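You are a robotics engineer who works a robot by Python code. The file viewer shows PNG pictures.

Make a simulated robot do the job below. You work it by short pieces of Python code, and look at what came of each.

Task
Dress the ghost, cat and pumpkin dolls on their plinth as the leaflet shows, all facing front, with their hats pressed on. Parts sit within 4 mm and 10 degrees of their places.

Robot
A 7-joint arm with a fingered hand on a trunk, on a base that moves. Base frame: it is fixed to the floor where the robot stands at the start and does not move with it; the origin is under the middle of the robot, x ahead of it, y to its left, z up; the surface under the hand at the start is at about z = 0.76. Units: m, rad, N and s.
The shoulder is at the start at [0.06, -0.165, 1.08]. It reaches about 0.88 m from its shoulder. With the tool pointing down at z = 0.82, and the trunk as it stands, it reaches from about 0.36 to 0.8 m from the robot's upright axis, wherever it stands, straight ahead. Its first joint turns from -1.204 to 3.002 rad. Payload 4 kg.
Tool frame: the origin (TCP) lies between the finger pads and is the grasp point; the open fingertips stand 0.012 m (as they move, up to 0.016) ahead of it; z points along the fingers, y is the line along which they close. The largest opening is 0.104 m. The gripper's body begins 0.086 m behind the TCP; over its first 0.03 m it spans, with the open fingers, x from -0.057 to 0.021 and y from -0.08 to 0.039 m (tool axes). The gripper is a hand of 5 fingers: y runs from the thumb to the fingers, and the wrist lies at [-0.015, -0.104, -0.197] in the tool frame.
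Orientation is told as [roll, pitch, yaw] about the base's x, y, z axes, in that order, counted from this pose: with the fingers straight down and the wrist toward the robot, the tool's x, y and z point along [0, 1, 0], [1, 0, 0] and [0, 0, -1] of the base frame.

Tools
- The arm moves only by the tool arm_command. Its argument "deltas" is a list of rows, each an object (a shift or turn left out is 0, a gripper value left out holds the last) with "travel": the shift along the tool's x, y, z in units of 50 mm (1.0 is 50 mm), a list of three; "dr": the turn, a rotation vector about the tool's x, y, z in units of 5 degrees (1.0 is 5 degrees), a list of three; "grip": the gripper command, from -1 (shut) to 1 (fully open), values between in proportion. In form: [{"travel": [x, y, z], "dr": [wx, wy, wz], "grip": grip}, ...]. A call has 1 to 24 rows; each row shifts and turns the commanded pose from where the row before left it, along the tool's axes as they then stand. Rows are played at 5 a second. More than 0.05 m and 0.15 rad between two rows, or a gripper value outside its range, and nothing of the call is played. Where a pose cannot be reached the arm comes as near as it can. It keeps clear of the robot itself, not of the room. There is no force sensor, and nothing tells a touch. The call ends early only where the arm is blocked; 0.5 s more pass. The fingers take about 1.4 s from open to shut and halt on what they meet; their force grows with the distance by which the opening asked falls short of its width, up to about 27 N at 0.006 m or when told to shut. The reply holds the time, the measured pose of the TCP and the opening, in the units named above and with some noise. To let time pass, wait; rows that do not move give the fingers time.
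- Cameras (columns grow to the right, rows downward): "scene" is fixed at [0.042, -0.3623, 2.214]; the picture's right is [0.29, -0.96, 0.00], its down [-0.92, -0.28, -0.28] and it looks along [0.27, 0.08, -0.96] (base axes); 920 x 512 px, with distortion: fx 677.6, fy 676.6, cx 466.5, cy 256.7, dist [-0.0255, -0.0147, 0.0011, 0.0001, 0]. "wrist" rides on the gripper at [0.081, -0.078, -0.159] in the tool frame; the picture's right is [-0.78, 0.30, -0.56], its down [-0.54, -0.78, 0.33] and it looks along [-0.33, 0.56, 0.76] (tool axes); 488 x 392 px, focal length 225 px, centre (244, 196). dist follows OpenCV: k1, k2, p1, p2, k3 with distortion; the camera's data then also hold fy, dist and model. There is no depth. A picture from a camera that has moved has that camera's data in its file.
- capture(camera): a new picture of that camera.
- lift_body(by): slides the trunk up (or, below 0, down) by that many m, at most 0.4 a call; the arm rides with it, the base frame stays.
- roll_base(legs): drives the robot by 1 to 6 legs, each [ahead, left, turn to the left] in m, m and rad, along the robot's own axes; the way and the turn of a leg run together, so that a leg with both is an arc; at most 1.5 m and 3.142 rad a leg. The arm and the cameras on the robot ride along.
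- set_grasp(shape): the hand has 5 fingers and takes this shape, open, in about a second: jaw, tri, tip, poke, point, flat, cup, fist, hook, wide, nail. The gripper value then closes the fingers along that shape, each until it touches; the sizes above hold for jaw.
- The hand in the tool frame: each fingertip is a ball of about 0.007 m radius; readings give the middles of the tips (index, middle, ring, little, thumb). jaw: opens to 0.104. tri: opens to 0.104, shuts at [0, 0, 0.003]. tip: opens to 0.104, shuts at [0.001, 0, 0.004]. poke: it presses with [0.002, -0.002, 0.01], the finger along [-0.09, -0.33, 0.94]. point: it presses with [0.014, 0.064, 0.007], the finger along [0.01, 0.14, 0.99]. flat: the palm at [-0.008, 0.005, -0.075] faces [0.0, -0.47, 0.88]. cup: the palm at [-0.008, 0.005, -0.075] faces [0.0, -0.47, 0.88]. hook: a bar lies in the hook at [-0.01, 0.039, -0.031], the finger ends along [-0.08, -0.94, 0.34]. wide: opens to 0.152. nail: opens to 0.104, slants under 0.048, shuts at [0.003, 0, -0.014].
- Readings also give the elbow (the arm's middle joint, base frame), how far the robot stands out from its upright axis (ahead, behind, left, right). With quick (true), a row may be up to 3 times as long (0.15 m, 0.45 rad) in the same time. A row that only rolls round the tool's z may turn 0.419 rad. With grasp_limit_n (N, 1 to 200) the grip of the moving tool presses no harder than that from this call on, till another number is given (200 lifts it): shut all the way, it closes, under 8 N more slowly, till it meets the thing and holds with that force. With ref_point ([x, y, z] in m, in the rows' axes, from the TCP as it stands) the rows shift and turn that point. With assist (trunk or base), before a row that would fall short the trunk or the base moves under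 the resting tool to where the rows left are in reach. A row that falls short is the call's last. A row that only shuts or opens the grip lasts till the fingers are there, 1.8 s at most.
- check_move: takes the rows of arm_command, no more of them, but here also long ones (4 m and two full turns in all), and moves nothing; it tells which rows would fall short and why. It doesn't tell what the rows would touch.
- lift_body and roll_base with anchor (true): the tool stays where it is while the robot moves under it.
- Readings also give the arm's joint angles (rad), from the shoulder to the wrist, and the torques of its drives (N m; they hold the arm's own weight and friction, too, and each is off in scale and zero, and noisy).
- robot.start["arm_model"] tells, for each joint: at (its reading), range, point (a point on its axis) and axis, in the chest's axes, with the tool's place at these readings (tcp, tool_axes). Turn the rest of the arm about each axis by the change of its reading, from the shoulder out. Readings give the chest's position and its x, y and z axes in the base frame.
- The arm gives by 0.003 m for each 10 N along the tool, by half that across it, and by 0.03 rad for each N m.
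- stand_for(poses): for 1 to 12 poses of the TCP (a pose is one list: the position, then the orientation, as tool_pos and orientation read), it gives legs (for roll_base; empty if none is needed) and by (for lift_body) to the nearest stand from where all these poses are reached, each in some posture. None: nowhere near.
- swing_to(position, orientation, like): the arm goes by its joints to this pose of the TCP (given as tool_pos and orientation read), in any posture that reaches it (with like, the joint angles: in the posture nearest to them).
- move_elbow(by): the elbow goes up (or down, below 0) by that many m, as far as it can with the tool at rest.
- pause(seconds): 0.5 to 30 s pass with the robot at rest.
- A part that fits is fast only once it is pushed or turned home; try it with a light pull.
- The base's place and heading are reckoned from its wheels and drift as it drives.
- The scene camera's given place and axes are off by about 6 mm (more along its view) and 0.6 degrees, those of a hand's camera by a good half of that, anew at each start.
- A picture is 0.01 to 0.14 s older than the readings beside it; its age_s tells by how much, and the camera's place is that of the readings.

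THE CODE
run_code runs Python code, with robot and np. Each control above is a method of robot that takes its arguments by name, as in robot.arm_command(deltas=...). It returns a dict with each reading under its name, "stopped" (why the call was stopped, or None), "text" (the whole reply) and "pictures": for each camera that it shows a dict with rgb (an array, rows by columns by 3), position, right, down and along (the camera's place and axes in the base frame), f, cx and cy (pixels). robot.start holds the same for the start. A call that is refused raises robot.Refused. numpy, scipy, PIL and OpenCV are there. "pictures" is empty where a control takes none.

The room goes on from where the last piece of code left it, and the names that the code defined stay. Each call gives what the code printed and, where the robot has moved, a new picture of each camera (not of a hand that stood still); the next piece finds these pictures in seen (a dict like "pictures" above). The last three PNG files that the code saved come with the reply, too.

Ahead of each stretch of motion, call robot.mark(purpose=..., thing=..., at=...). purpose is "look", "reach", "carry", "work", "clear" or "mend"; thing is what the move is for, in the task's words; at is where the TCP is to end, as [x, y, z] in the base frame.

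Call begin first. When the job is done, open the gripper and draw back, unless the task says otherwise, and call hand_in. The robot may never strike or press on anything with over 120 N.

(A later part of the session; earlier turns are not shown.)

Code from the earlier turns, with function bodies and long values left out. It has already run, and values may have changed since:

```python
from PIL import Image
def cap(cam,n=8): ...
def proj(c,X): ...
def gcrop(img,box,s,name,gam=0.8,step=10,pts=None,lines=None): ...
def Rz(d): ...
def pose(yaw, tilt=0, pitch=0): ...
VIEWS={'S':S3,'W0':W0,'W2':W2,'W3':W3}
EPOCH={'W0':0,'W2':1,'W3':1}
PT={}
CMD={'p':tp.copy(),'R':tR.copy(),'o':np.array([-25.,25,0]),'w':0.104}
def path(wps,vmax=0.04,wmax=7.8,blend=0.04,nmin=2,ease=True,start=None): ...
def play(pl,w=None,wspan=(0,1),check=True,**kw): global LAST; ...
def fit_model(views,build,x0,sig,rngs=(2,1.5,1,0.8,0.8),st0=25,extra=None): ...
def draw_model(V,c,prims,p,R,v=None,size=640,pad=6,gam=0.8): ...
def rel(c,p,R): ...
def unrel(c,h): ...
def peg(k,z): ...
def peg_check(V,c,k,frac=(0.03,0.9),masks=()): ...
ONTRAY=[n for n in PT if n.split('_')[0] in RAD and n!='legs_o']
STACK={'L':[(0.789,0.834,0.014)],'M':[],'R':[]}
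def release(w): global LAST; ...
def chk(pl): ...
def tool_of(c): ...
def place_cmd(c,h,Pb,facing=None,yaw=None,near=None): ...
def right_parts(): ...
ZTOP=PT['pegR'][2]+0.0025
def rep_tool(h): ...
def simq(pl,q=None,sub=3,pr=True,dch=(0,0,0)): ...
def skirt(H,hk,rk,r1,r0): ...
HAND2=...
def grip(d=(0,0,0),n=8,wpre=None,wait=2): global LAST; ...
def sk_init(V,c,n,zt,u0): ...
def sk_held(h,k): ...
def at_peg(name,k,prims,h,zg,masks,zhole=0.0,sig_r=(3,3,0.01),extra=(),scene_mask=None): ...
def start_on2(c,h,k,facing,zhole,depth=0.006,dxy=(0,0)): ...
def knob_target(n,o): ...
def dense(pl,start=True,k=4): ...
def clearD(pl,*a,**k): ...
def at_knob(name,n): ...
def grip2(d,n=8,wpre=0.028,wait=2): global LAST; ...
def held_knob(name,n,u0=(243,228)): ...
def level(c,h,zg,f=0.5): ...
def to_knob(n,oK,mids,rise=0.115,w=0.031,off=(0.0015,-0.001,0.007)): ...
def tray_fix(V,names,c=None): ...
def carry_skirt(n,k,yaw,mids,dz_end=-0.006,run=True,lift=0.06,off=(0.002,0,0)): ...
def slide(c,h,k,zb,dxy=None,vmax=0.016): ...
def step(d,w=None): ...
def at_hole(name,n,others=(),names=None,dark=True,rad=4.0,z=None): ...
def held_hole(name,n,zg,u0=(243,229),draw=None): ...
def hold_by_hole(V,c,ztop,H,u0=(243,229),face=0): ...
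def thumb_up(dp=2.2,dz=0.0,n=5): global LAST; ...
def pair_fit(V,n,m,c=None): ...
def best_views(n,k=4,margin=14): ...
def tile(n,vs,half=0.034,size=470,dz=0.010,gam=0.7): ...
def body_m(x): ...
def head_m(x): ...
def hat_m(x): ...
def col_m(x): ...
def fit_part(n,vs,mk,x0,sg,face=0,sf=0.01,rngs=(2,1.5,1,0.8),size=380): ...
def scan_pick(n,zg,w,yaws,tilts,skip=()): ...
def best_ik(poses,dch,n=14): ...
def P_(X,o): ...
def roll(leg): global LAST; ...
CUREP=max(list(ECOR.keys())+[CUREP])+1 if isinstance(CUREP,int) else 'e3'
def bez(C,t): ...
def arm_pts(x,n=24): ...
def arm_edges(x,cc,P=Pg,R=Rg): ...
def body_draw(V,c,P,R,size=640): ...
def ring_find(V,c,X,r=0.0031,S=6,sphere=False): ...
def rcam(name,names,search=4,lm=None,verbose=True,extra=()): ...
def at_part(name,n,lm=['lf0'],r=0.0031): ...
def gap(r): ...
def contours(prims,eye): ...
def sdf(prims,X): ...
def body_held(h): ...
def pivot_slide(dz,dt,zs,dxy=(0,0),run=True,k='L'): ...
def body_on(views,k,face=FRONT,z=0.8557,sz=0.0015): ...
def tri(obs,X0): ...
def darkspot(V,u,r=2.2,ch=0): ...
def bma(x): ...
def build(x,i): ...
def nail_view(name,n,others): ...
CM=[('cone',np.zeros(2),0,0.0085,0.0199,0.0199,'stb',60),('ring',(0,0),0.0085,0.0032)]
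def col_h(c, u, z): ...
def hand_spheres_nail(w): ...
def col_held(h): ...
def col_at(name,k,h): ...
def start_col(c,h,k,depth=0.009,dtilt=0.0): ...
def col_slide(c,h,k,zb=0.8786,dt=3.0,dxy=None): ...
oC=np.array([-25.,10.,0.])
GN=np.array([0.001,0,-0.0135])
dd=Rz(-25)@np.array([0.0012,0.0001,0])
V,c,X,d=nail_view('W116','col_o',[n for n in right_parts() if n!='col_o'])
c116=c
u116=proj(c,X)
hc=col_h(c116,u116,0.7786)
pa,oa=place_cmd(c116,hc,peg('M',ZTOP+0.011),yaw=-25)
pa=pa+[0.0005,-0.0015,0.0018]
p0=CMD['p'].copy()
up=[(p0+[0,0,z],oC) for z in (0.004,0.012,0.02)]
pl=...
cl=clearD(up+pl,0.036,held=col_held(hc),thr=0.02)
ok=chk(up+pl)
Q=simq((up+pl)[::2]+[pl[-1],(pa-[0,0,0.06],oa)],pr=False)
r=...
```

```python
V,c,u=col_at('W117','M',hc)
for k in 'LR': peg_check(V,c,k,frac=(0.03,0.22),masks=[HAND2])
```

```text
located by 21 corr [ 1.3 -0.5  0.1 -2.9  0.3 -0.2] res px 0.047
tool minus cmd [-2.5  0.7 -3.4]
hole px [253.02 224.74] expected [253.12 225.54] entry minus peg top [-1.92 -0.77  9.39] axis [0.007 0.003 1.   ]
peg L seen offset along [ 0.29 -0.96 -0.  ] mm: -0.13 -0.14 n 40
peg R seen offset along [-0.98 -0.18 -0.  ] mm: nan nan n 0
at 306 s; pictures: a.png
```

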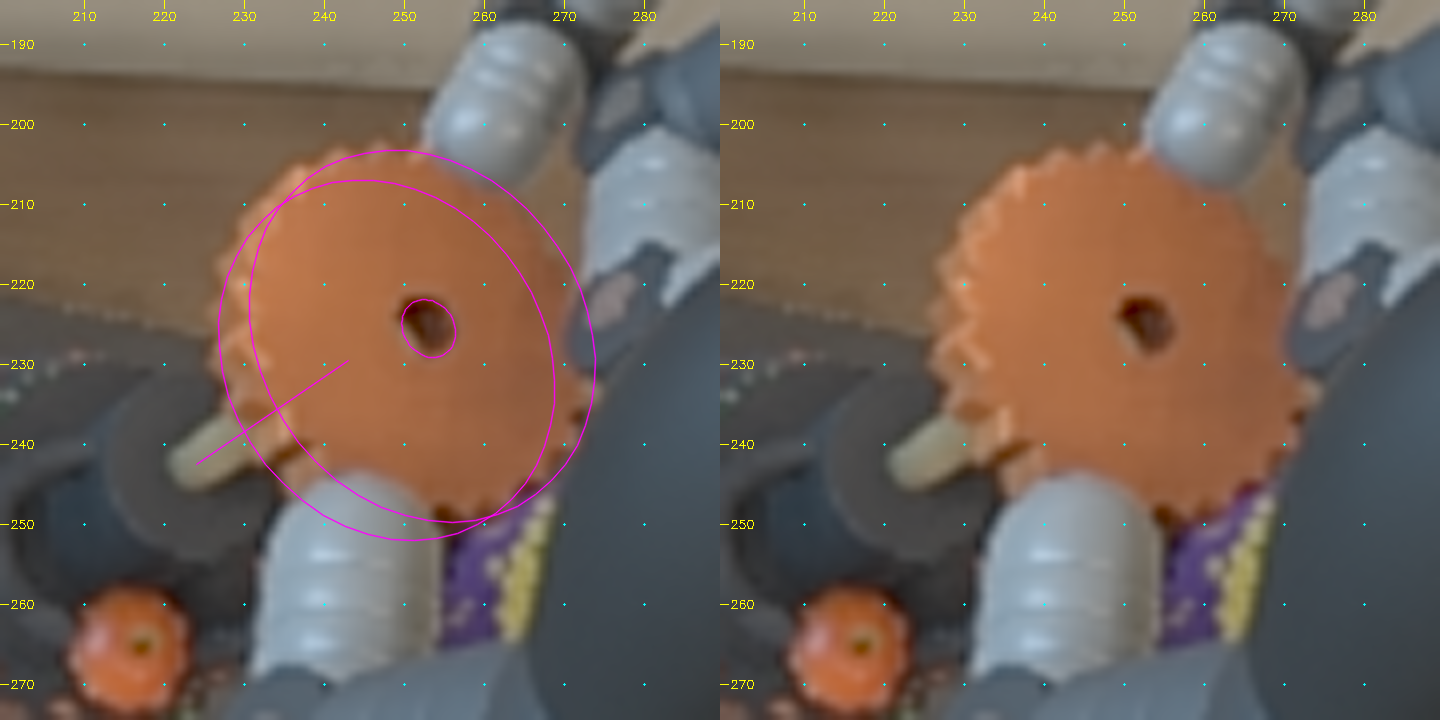

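```python
p_,R_=unrel(c,hc); hc2=col_h(c,u,p_[2]+0.0085-0.0002); p2,_=unrel(c,hc2); print((p2-peg('M',ZTOP))*1e3)
r=start_col(c,rel(c,p2-[0.0002,0,0],np.eye(3)),'M',depth=0.008); print(gap(r),r['width'])
```

```text
[-1.0988 -0.8512  9.1945]
move [ 1.3  0.9 -9.2]
t 308.2 stopped None pos [ 0.458  -0.195   0.9138] err mm [ 1.8  1.4 -1.6] rot err mrad [-1.  6. -6.] w 0.0354 
  q [1.374, 0.387, -1.854, 2.192, 0.644, -1.73, 2.36] elbow [0.4121, -0.4936, 1.173] tq [17.4, -0.26, 6.15, 3.43, -0.88, -0.19, 0.06] tips [0.0027, 0.0248, -0.014] [0.0016, -0.0258, -0.0153] trunk [-0.738, 0.172]
0.0366 0.0354
at 308 s; pictures: scene, wrist
```

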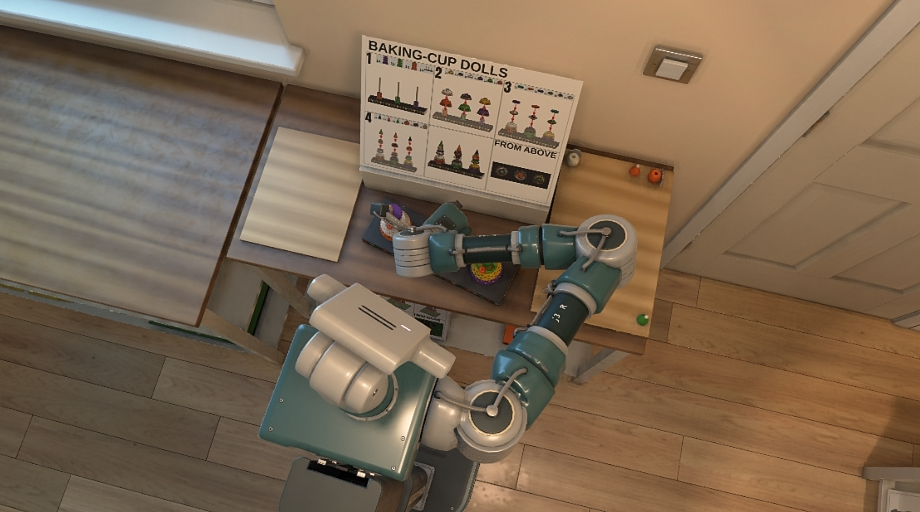

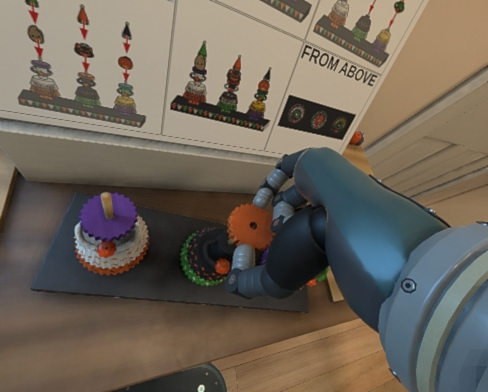

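```python
V,c,u=col_at('W118','M',hc2)
```

```text
located by 19 corr [ 0.3  0.2 -0.1 -1.8 -0.4 -1.7] res px 0.053
tool minus cmd [-1.5  1.5 -1. ]
hole px [253.02 225.24] expected [253.02 224.74] entry minus peg top [ 1.18  0.78 -5.54] axis [-0.001  0.     1.   ]
at 308 s; pictures: a.png
```

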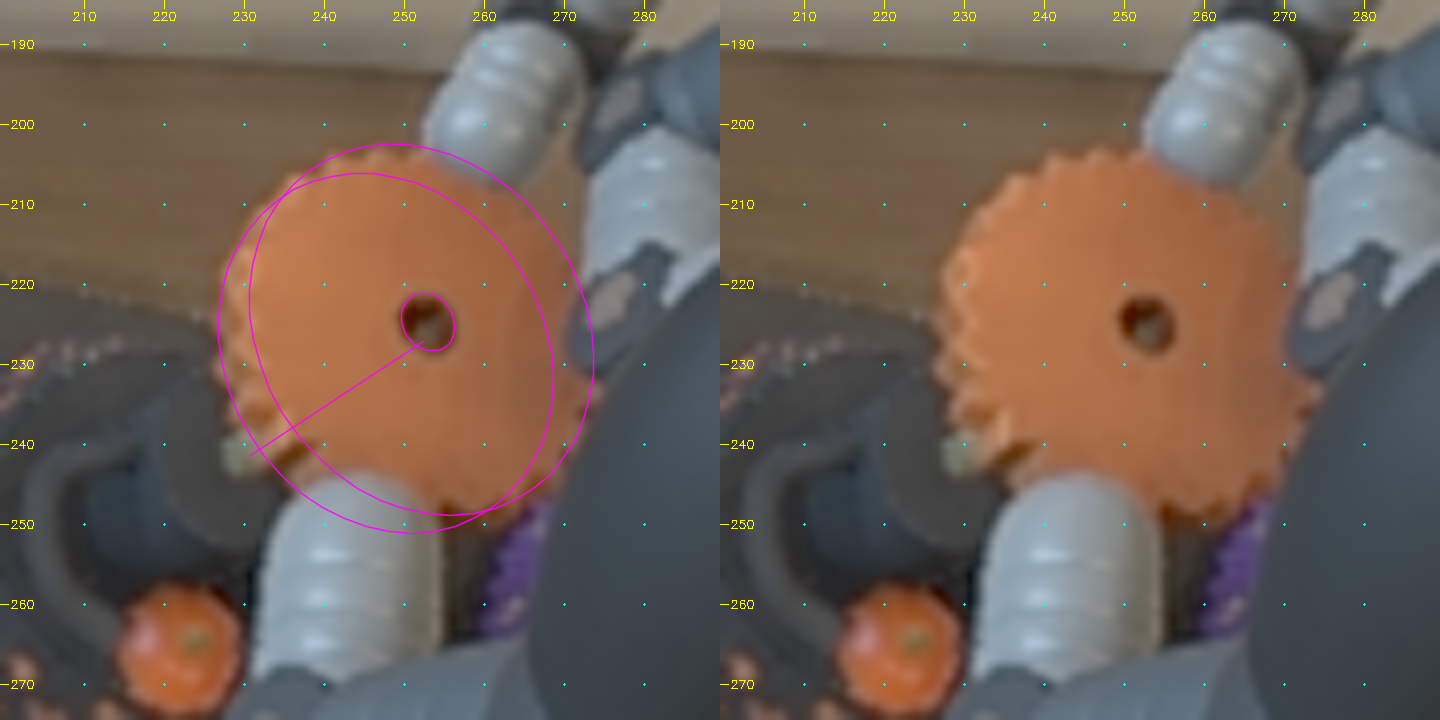

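```python
r=col_slide(c,hc2,'M',zb=0.8790,dt=0.5,dxy=(-0.0006,-0.0006)); print(gap(r),r['width'])
```

```text
clearance mm: [(3, 'pegM', np.str_('curl'), 8), (5, 'dollM', 'itip', 24)]
dxy [-0.6 -0.6] down -0.042
t 309.7 stopped None pos [ 0.457  -0.1946  0.8715] err mm [ 1.4  2.3 -1.9] rot err mrad [-5.  4. -8.] w 0.0356 
  q [1.293, 0.379, -1.929, 2.122, 0.524, -1.67, 2.381] elbow [0.4054, -0.4933, 1.1521] tq [18.07, -0.35, 6.11, 3.05, -0.93, -0.56, -0.01] tips [0.0027, 0.0248, -0.014] [0.0016, -0.0258, -0.0153] trunk [-0.738, 0.172]
0.0366 0.0356
at 310 s; pictures: scene, wrist
```

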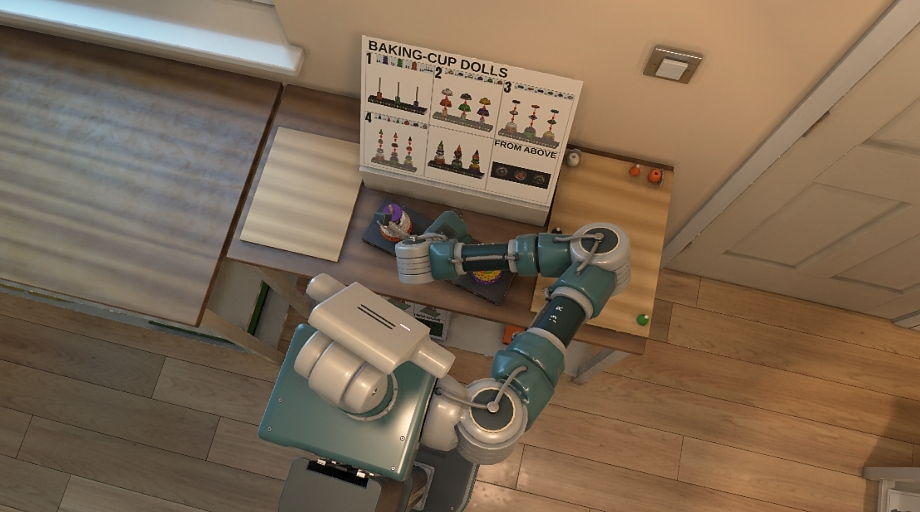

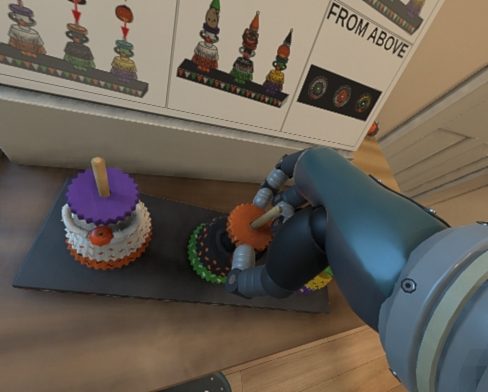

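```python
V,c,u=col_at('W119','M',hc2)
```

```text
located by 13 corr [-0.6 -1.4  0.2  0.2 -0.  -0.8] res px 0.092
tool minus cmd [-1.   1.4 -1.7]
hole px [254.52 224.34] expected [253.02 224.74] entry minus peg top [  1.02   0.19 -48.35] axis [-0.008 -0.004  1.   ]
at 310 s; pictures: a.png
```

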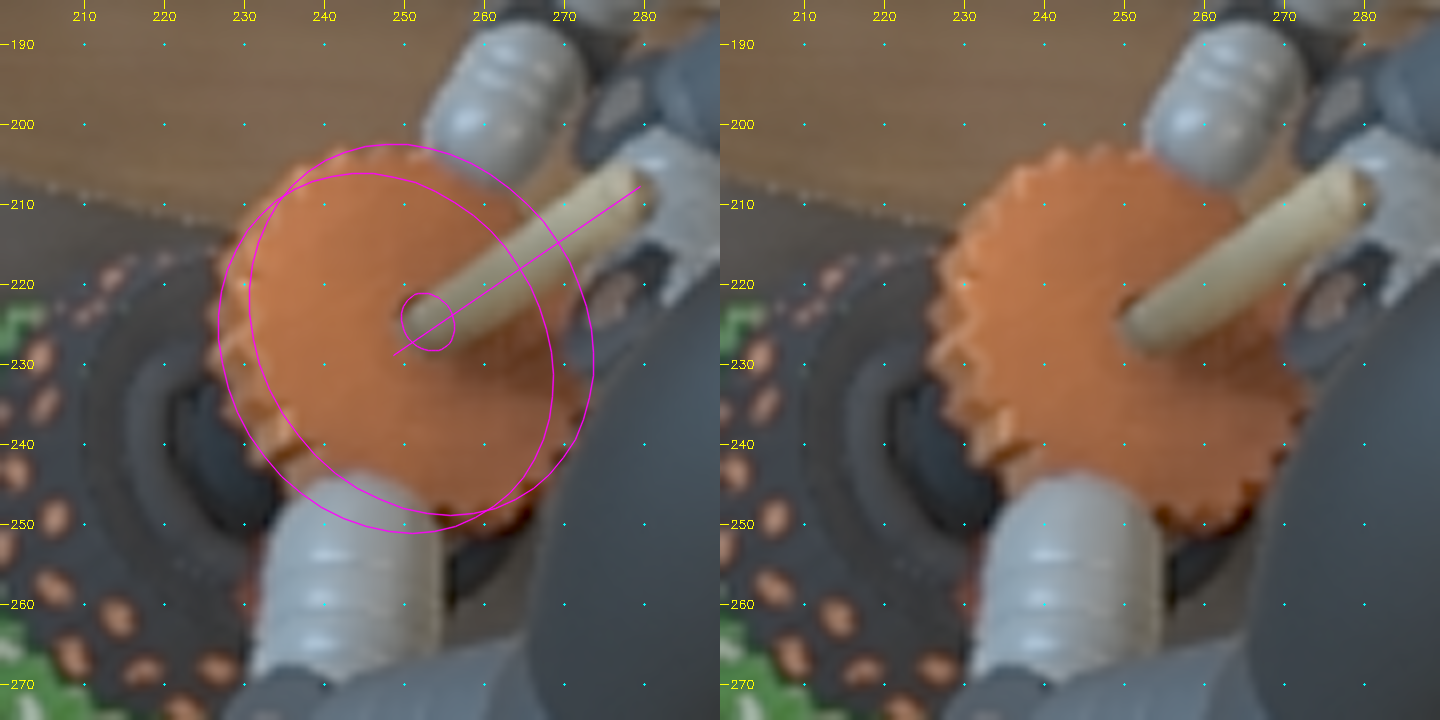

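```python
robot.mark(purpose='clear',thing='orange collar',at=[float(CMD['p'][0]),float(CMD['p'][1]),0.945])
r=release(0.048)
STACK['M']=STACK['M']+[(0.878,0.8867,0.0205)]
oC=np.array([-15.,10.,0.])
pC=np.r_[PT['col_t'][:2],0.7773]-pose(*oC)@GN+[0.004,0.0003,0]; hov=pC+[0,0,0.013]
p0=CMD['p'].copy(); o0=CMD['o'].copy()
up=[(p0+[0,0,z],o0) for z in (0.004,0.016,0.036,0.058)]
pl2=path([(p0+[0,0,0.078],o0),(np.array([0.49,-0.40,0.95]),oC),(hov+[-0.02,0.02,0.07],oC),(hov+[0,0,0.02],oC),(hov,oC)],blend=0.03,start=up[-1])
cl=clearD(up+pl2,0.048,thr=0.018); ok=chk(up+pl2); Q=simq((up+pl2)[::3]+[pl2[-1]])
if ok and all(a[0]>=4 or a[1] in('dollM','col_t','pegM') for a in cl):
    play(up[:3])
    robot.mark(purpose='reach',thing='teal collar',at=[float(a) for a in pC])
    r=play(up[3:]+pl2); print(r['fingertips'])
```

```text
t 311.2 stopped None pos [ 0.4555 -0.195   0.8721] err mm [-0.1  1.9 -1.3] rot err mrad [-5.  4. -8.] w 0.0484 
  q [1.293, 0.379, -1.927, 2.122, 0.524, -1.67, 2.381] elbow [0.4054, -0.4933, 1.1521] tq [17.33, -0.61, 6.0, 3.9, -0.71, -0.52, 0.03] tips [0.001, 0.031, -0.015] [0.0002, -0.0315, -0.0134] trunk [-0.738, 0.172]
clearance mm: [(1, 'dollM', 'ttip', 0), (3, 'pegM', np.str_('curl'), 0), (7, 'col_t', 'ttip', 72), (13, 'table', 'ttip', 72)]
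18 rows: every row is in reach
[ 1.31  0.4  -1.92  2.15  0.52 -1.66  2.38] 0.0
[ 1.39  0.42 -1.83  2.23  0.65 -1.73  2.35] 0.0
[ 1.48  0.74 -1.87  2.35  0.62 -1.54  2.15] 0.0
[ 1.53  1.18 -1.93  2.33  0.59 -1.15  1.76] 0.0
[ 1.48  1.25 -1.99  2.02  0.59 -0.8   1.58] 0.0
[ 1.37  1.14 -2.04  1.62  0.63 -0.48  1.5 ] 0.0
[ 1.26  1.07 -2.01  1.47  0.56 -0.39  1.56] 0.0
t 312.3 stopped None pos [ 0.4555 -0.1937  0.9084] err mm [-0.1  3.2 -1. ] rot err mrad [-5.  4. -8.] w 0.0484 
  q [1.356, 0.389, -1.869, 2.183, 0.611, -1.721, 2.365] elbow [0.4108, -0.493, 1.1698] tq [18.28, -0.77, 6.4, 3.04, -0.65, -0.5, -0.03] tips [0.001, 0.031, -0.015] [0.0002, -0.0315, -0.0134] trunk [-0.738, 0.172]
t 315.8 stopped None pos [ 0.5982 -0.5632  0.7759] err mm [-3.3 -1.2 -0.9] rot err mrad [ -4.   7. -10.] w 0.0484 
  q [1.272, 1.072, -2.016, 1.491, 0.559, -0.417, 1.569] elbow [0.2652, -0.6754, 1.1795] tq [16.4, 1.92, 6.11, 0.25, -0.37, 0.3, 0.03] tips [0.001, 0.031, -0.015] [0.0002, -0.0315, -0.0134] trunk [-0.738, 0.172]
[[0.001, 0.031, -0.015], [-0.0094, -0.0037, -0.0464], [-0.0252, -0.0075, -0.0563], [-0.0373, -0.009, -0.0621], [0.0002, -0.0315, -0.0134]]
at 316 s; pictures: scene, wrist
```

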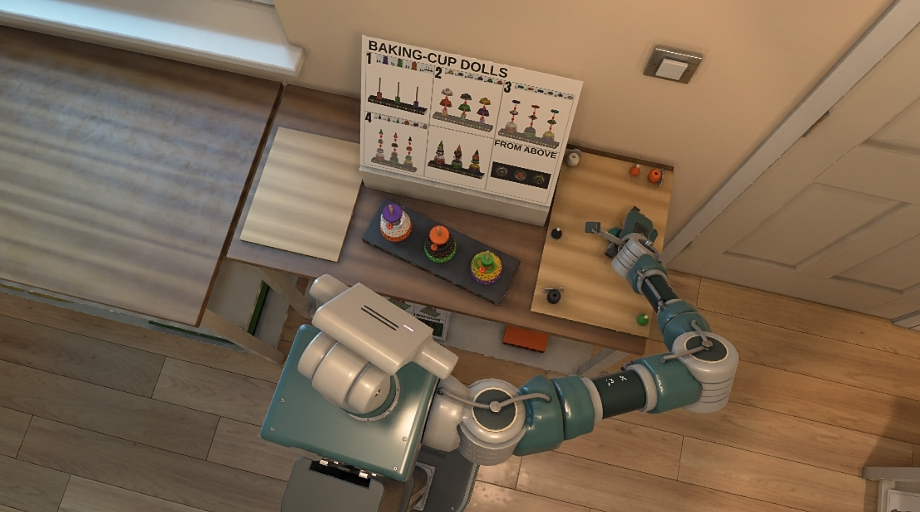

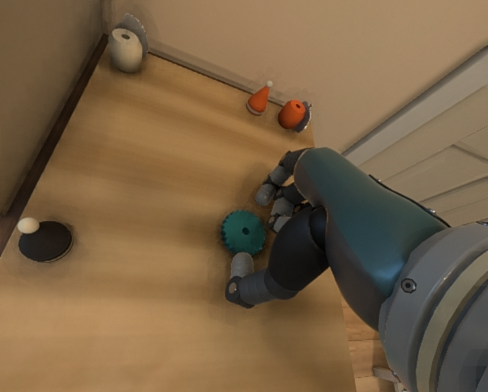

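```python
V,c,X,d=nail_view('W120','col_t',right_parts()); print(d*1e3); c120=c
pt,Rt=tool_of(c); d2=X-(pt+Rt@np.array([0.0015,0,-0.0135])); print(d2*1e3,d2@Rz(oC[0])*1e3)
S=cap('scene',10); VIEWS['S120']=S; EPOCH['S120']=CUREP
Image.fromarray(gcrop(S['rgbf'],(365,195,515,295),8,None)).save('b.png')
```

```text
located by 5 corr [-1.4 -0.1  0.5  1.5 -0.  -0.8] res px 0.051
  holes 5 [[0.0, -0.0], [0.0, 0.0], [0.0, 0.4], [-0.1, -0.2], [0.1, 0.1]] tool-cmd [-3.3 -1.9 -0.9]
hole px [245.2 230.7] [ 0.5972 -0.5637  0.7786] tip bottoms over tray 14.9 11.7 along/across [ -0.92   1.86 -11.43]
[ -0.412    2.0324 -11.4253]
[ -0.9167   1.1284 -10.8863] [ -1.1775   0.8527 -10.8863]
at 316 s; pictures: a.png, b.png
```

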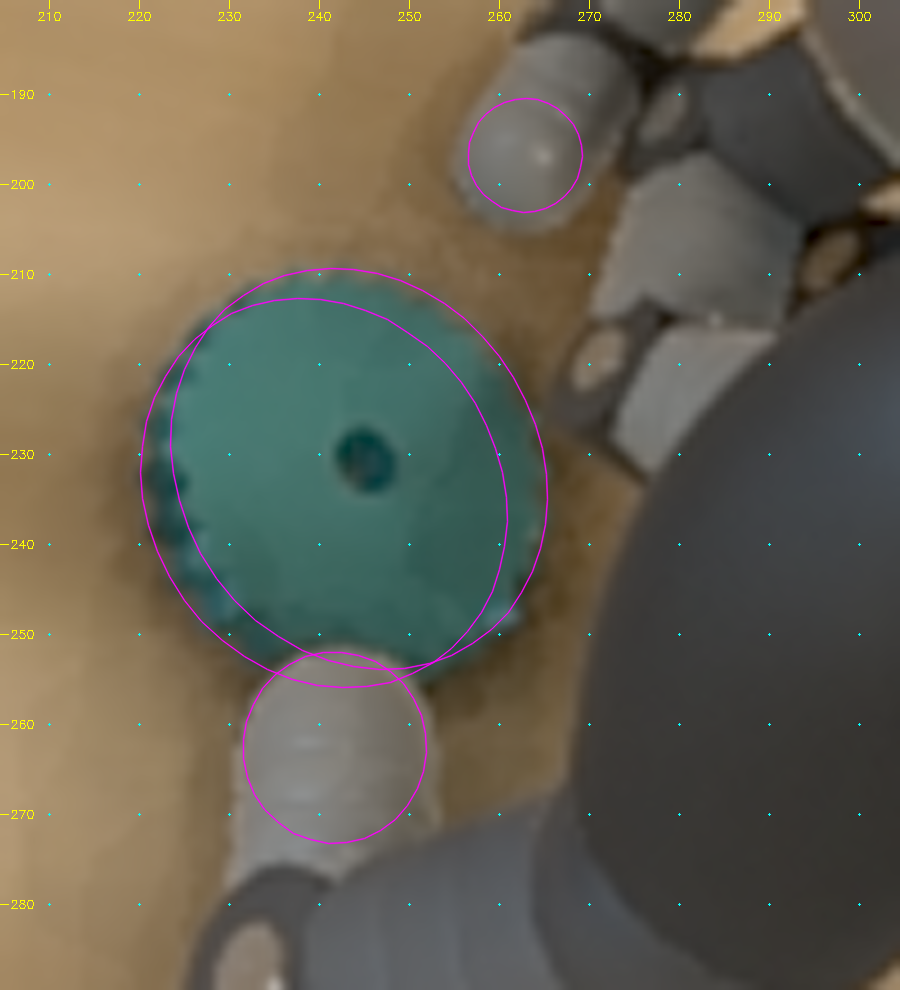

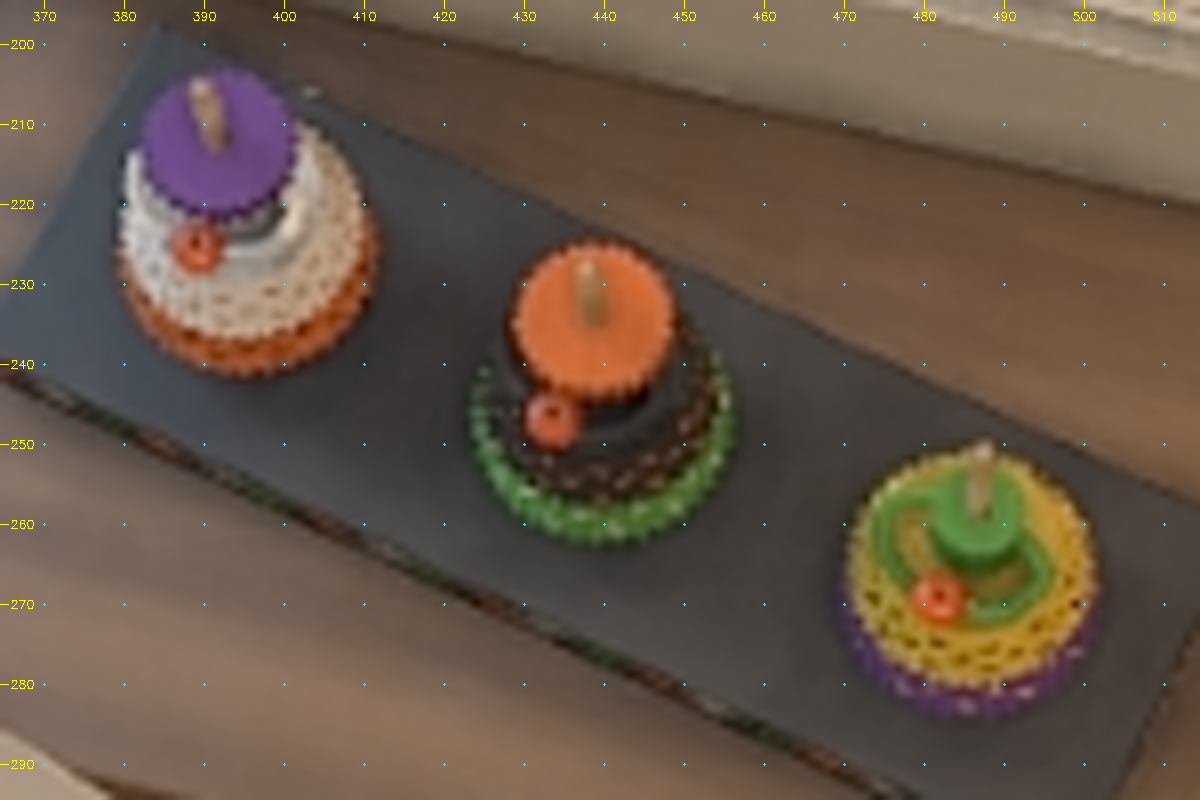

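```python
p0=CMD['p'].copy(); dd=np.r_[d2[:2],0]
r=play([(p0+dd+[0,0,z],oC) for z in (-0.005,-0.010,-0.0125)])
r=grip(n=5); print(gap(r),r['fingertips'])
```

```text
t 316.7 stopped None pos [ 0.5983 -0.56    0.7646] err mm [-2.3  0.9  0.3] rot err mrad [ -4.   7. -10.] w 0.0484 
  q [1.223, 1.056, -1.986, 1.47, 0.513, -0.414, 1.604] elbow [0.2655, -0.6732, 1.1733] tq [16.9, 2.7, 5.77, 0.6, -0.17, 0.23, -0.03] tips [0.001, 0.031, -0.015] [0.0002, -0.0315, -0.0134] trunk [-0.738, 0.172]
t 318.4 stopped None pos [ 0.5982 -0.5604  0.7643] err mm [-2.4  0.5 -0. ] rot err mrad [ -4.   7. -10.] w 0.0357 
  q [1.223, 1.056, -1.986, 1.47, 0.511, -0.414, 1.604] elbow [0.2655, -0.6732, 1.1733] tq [16.69, 2.73, 6.24, 0.59, -0.29, 0.31, 0.02] tips [0.0018, 0.0253, -0.0138] [0.0003, -0.0259, -0.0147] trunk [-0.738, 0.172]
0.0372 [[0.0018, 0.0253, -0.0138], [-0.0086, -0.0046, -0.0548], [-0.0254, -0.0075, -0.0621], [-0.0367, -0.0073, -0.0681], [0.0003, -0.0259, -0.0147]]
at 318 s; pictures: scene, wrist
```

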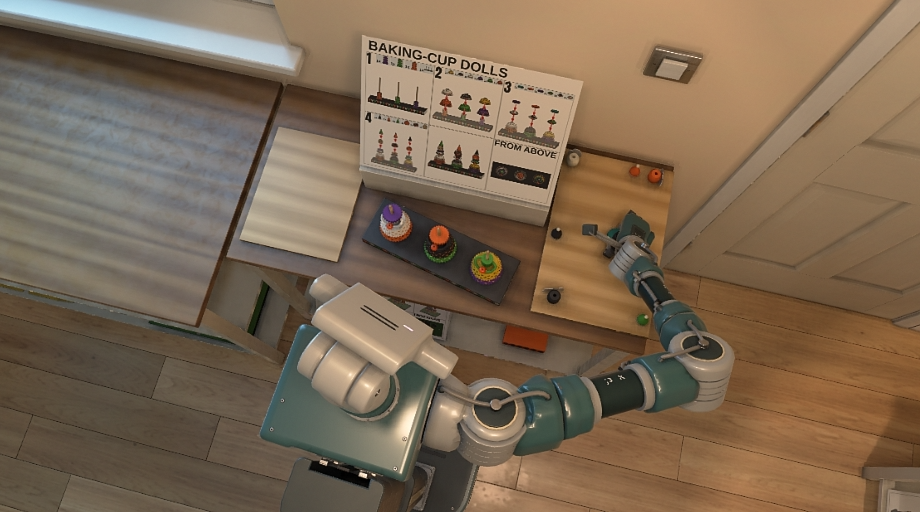

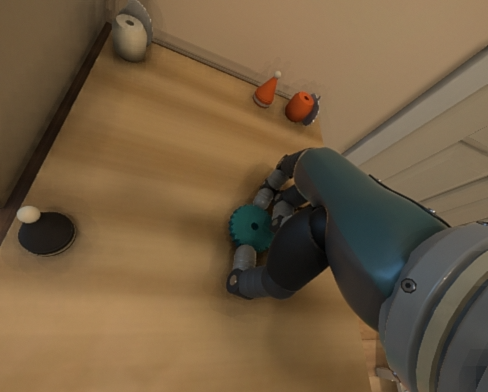

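```python
V,c,X,d=nail_view('W121','col_t',[n for n in right_parts() if n!='col_t']); c121=c; u121=proj(c,X)
```

```text
located by 4 corr [-1.1  0.3  0.7 -0.  -1.6  1.1] res px 0.065
  holes 4 [[0.0, 0.1], [-0.1, -0.5], [-0.0, -0.0], [0.1, 0.2]] tool-cmd [-4.3 -0.1 -0.9]
hole px [254.4 225.8] [ 0.5962 -0.5633  0.7786] tip bottoms over tray 1.5 0.5 along/across [ 0.71 -0.85  0.88]
at 318 s; pictures: a.png
```

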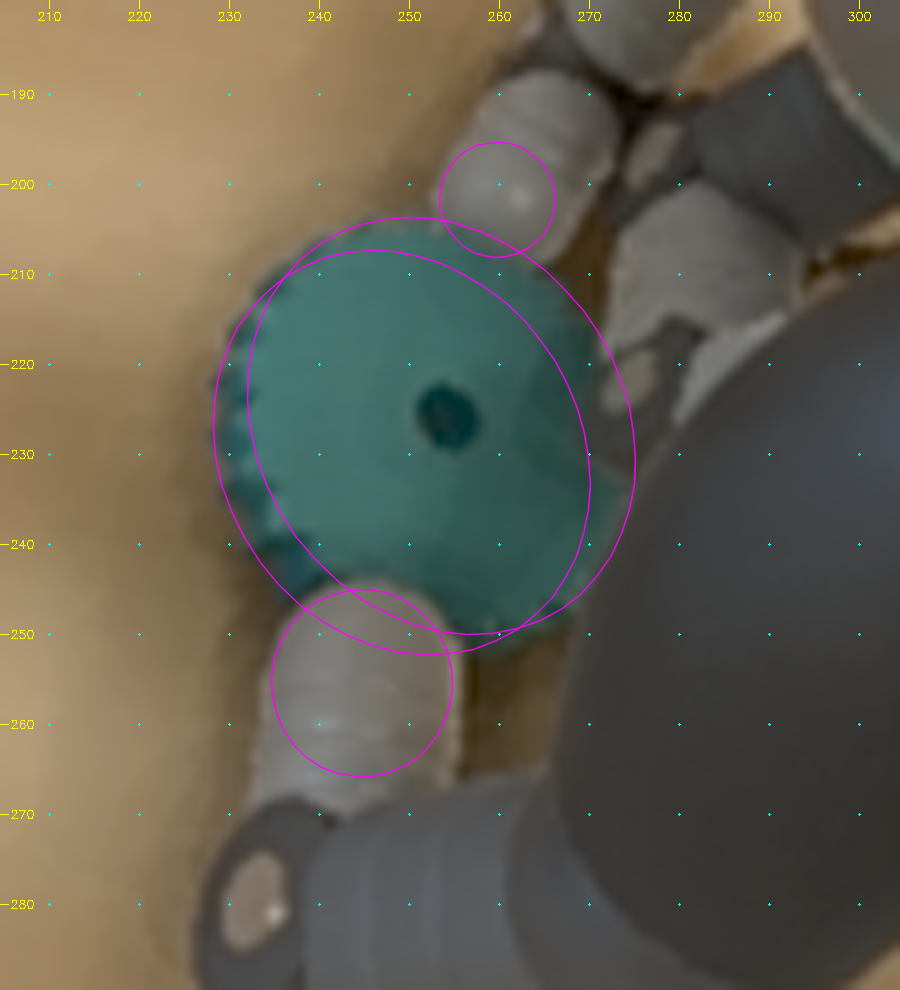

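```python
ONTRAY.remove('col_t')
hc=col_h(c121,u121,0.7786); rep_tool(hc)
pa,oa=place_cmd(c121,hc,peg('R',ZTOP+0.011),yaw=20); pa=pa+[0.0015,0,0.0012]; print(pa,oa)
robot.mark(purpose='carry',thing='teal collar',at=[float(a) for a in pa])
p0=CMD['p'].copy()
up=[(p0+[0,0,z],oC) for z in (0.004,0.012,0.02)]
pl=path([(p0+[-0.005,0.005,0.07],oC),(np.array([0.49,-0.42,0.945]),(8,10,0)),(pa+[0.005,-0.02,0.018],oa),(pa+[0,0,0.010],oa),(pa,oa)],blend=0.04,vmax=0.035,start=up[-1])
cl=clearD(up+pl,0.036,held=col_held(hc),thr=0.02); ok=chk(up+pl); Q=simq((up+pl)[::2]+[pl[-1],(pa-[0,0,0.06],oa)],pr=False); print(Q[-4:].round(2),Q[:,3].max())
if ok and all(a[0]>=6 or a[1]=='table' for a in cl):
    r=play(up); print(gap(r),r['width'])
    if 0.033<r['width']<0.039: r=play(pl); print(gap(r),r['width'])
```

```text
axis point nearest the pinch [-0.9  0.4 -0.2] at height 6.8 axis in tool [ 0.1698 -0.0082 -0.9854] side axis in tool [ 0.9498 -0.2653  0.1659]
[ 0.4358 -0.3031  0.9322] [20.      9.7772  0.4748]
clearance mm: [(-1, 'table', 'held', 0), (10, 'pegR', 'held', 64)]
16 rows: every row is in reach
[[ 1.62  1.24 -2.02  2.33  0.76 -0.79  1.2 ]
 [ 1.56  1.1  -1.99  2.39  0.65 -0.87  1.34]
 [ 1.52  1.08 -1.99  2.38  0.61 -0.87  1.36]
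 [ 1.35  1.03 -2.01  2.28  0.4  -0.81  1.45]] 2.3911799082167704
t 319.5 stopped None pos [ 0.5982 -0.5607  0.7848] err mm [-2.4  0.2  0.5] rot err mrad [ -4.   7. -10.] w 0.0353 
  q [1.281, 1.089, -2.004, 1.524, 0.571, -0.443, 1.55] elbow [0.2606, -0.6794, 1.1854] tq [16.88, 2.3, 6.14, 0.6, -0.21, 0.31, -0.04] tips [0.0018, 0.0253, -0.0138] [0.0003, -0.0259, -0.0147] trunk [-0.738, 0.172]
0.0372 0.0353
t 322.6 stopped None pos [ 0.4339 -0.3016  0.9331] err mm [-1.9  1.5  0.9] rot err mrad [-6.  5. -5.] w 0.0353 
  q [1.555, 1.054, -2.03, 2.388, 0.597, -0.883, 1.403] elbow [0.2786, -0.6724, 1.2301] tq [14.25, 0.18, 6.05, 3.19, -0.46, 0.65, 0.03] tips [0.0018, 0.0253, -0.0138] [0.0003, -0.0259, -0.0147] trunk [-0.738, 0.172]
0.0372 0.0353
at 323 s; pictures: scene, wrist
```

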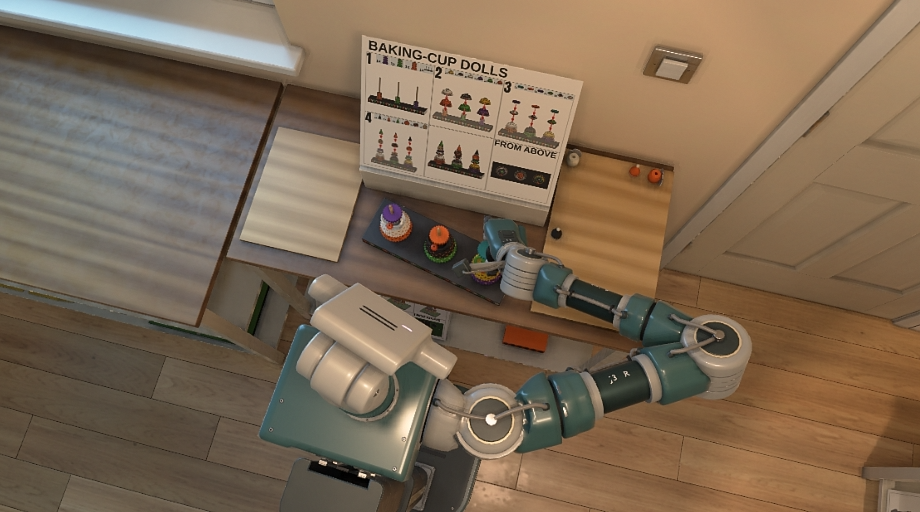

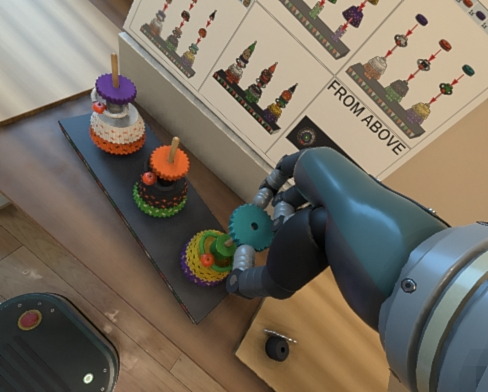

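```python
V,c,u=col_at('W122','R',hc)
for k in 'LM': peg_check(V,c,k,frac=(0.03,0.22),masks=[HAND2])
```

```text
located by 21 corr [ 1.3 -2.1  0.2 -0.2  0.6 -0.8] res px 0.039
tool minus cmd [-3.1 -0.1  0.6]
hole px [254.3  225.72] expected [254.4  225.82] entry minus peg top [-1.53 -0.11 12.79] axis [0.008 0.005 1.   ]
peg L seen offset along [ 0.82 -0.58  0.  ] mm: nan 0.15 n 13
peg M seen offset along [ 0.58 -0.81  0.  ] mm: 0.09 nan n 10
at 323 s; pictures: a.png
```

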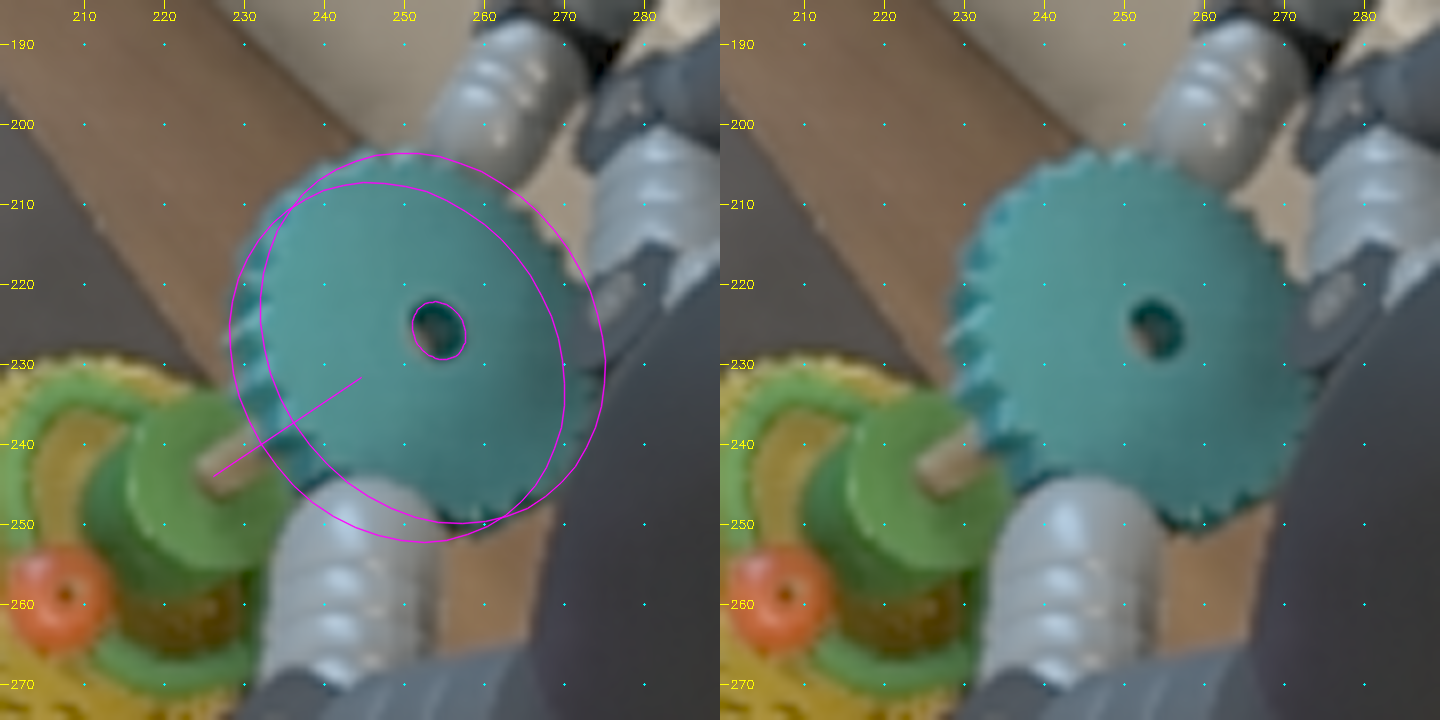

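```python
p_,R_=unrel(c,hc); hc2=col_h(c,u,p_[2]+0.0085); p2,_=unrel(c,hc2); print((p2-peg('R',ZTOP))*1e3)
r=start_col(c,rel(c,p2+[0.0006,0.0003,-0.0005],np.eye(3)),'R',depth=0.008); print(gap(r),r['width'])
```

```text
[-1.4617  0.0504 12.7911]
move [  0.9  -0.4 -12.3]
t 324.5 stopped None pos [ 0.4352 -0.3022  0.911 ] err mm [-1.4  1.2 -0.9] rot err mrad [-4.  6. -5.] w 0.0355 
  q [1.489, 1.038, -2.032, 2.349, 0.525, -0.862, 1.424] elbow [0.2825, -0.6719, 1.2186] tq [13.41, 0.45, 5.93, 3.47, -0.66, 0.62, 0.06] tips [0.0018, 0.0253, -0.0138] [0.0003, -0.0259, -0.0147] trunk [-0.738, 0.172]
0.0372 0.0355
at 325 s; pictures: scene, wrist
```

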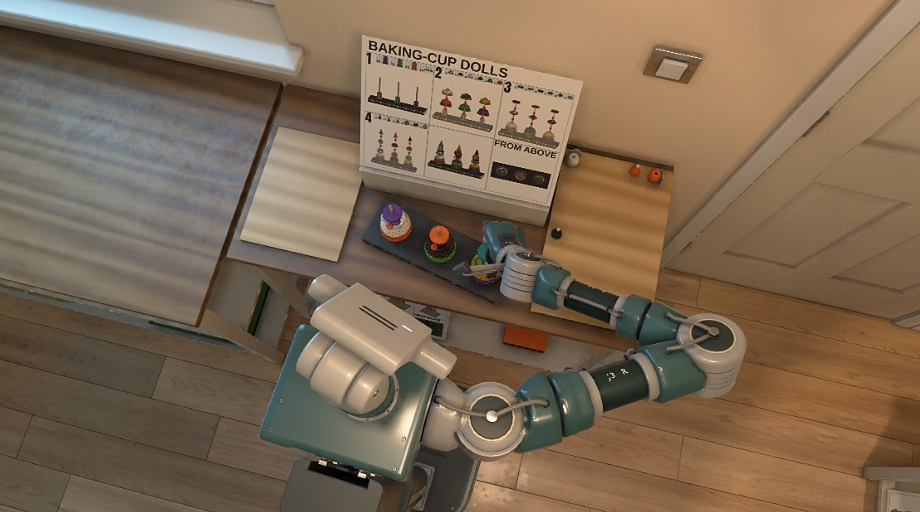

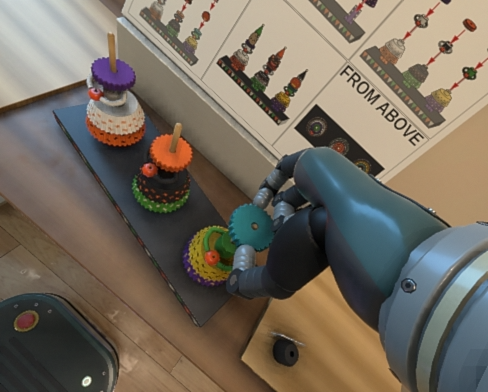

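```python
V,c,u=col_at('W123','R',hc2)
```

```text
located by 17 corr [-0.8 -0.9  0.1 -1.4  1.4 -0.2] res px 0.054
tool minus cmd [-2.1  0.6 -0.6]
hole px [253.7  225.52] expected [254.3  225.72] entry minus peg top [ 0.42  0.42 -8.71] axis [ 0.    -0.001  1.   ]
at 325 s; pictures: a.png
```

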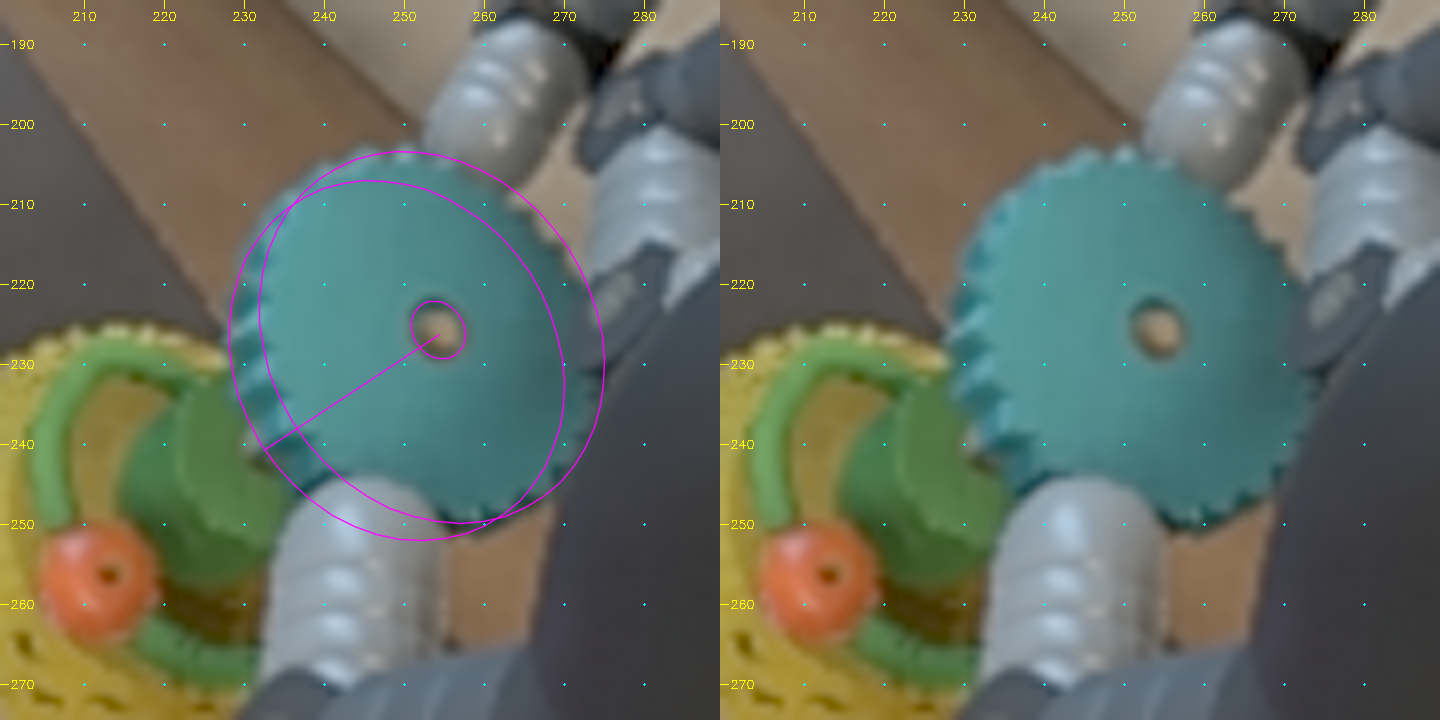

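```python
r=col_slide(c,hc2,'R',zb=0.8788,dt=1.0,dxy=(-0.0003,-0.0003)); print(gap(r),r['width'])
```

```text
clearance mm: [(3, 'pegR', np.str_('curl'), 7), (5, 'dollR', 'itip', 24)]
dxy [-0.3 -0.3] down -0.0391
t 326.0 stopped None pos [ 0.4347 -0.3001  0.872 ] err mm [-1.6  3.4 -0.8] rot err mrad [-6.  3. -7.] w 0.0355 
  q [1.395, 1.012, -2.054, 2.283, 0.398, -0.806, 1.485] elbow [0.2848, -0.6607, 1.1973] tq [13.04, 0.11, 5.81, 5.05, -0.42, 0.73, 0.06] tips [0.0018, 0.0253, -0.0138] [0.0003, -0.0259, -0.0147] trunk [-0.738, 0.172]
0.0372 0.0355
at 326 s; pictures: scene, wrist
```

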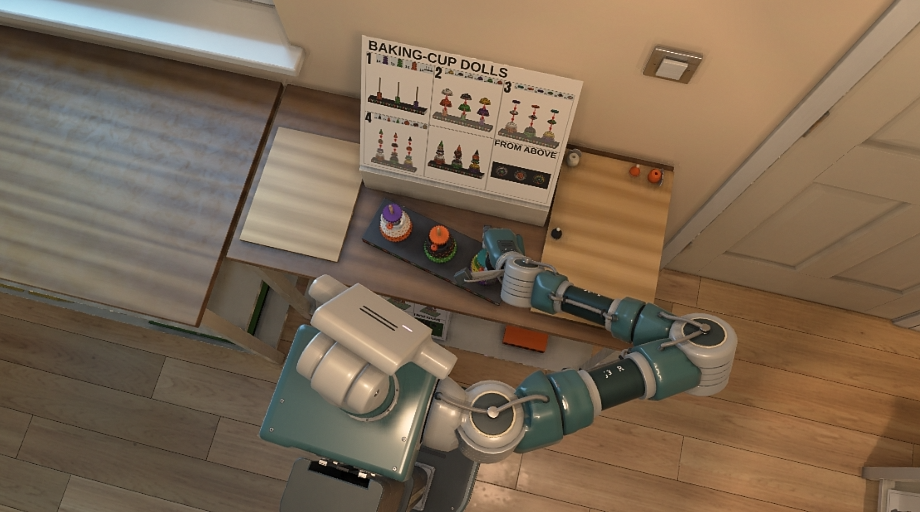

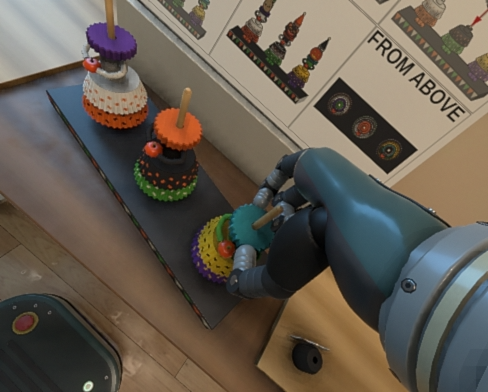

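```python
V,c,u=col_at('W124','R',hc2); c124=c
ims=[]
for k in 'LM':
    build=lambda x,i:(CM,peg(k,0.878)+x[:3],np.eye(3))
    xx,sd,D,rm=fit_model([(V,c,[])],build,np.zeros(3),[.0003,.0003,.001],rngs=(1.5,1,0.8),st0=15); print(k,(xx*1e3).round(2),rm)
    ims.append(draw_model(V,c,*build(xx,0),v=D[0][3],pad=14))
Image.fromarray(np.hstack(ims)).save('b.png')
```

```text
located by 11 corr [ 1.  -0.9 -0.9  0.  -3.8  0.1] res px 0.071
tool minus cmd [-2.4  1.1 -1.5]
hole px [254.7  226.32] expected [254.3  225.72] entry minus peg top [ -0.26   0.7  -48.66] axis [-0.    -0.015  1.   ]
L [ 0.14 -0.4   0.51] 0.21495266265327492
M [0.01 0.1  0.4 ] 0.2836181319965833
at 326 s; pictures: a.png, b.png
```

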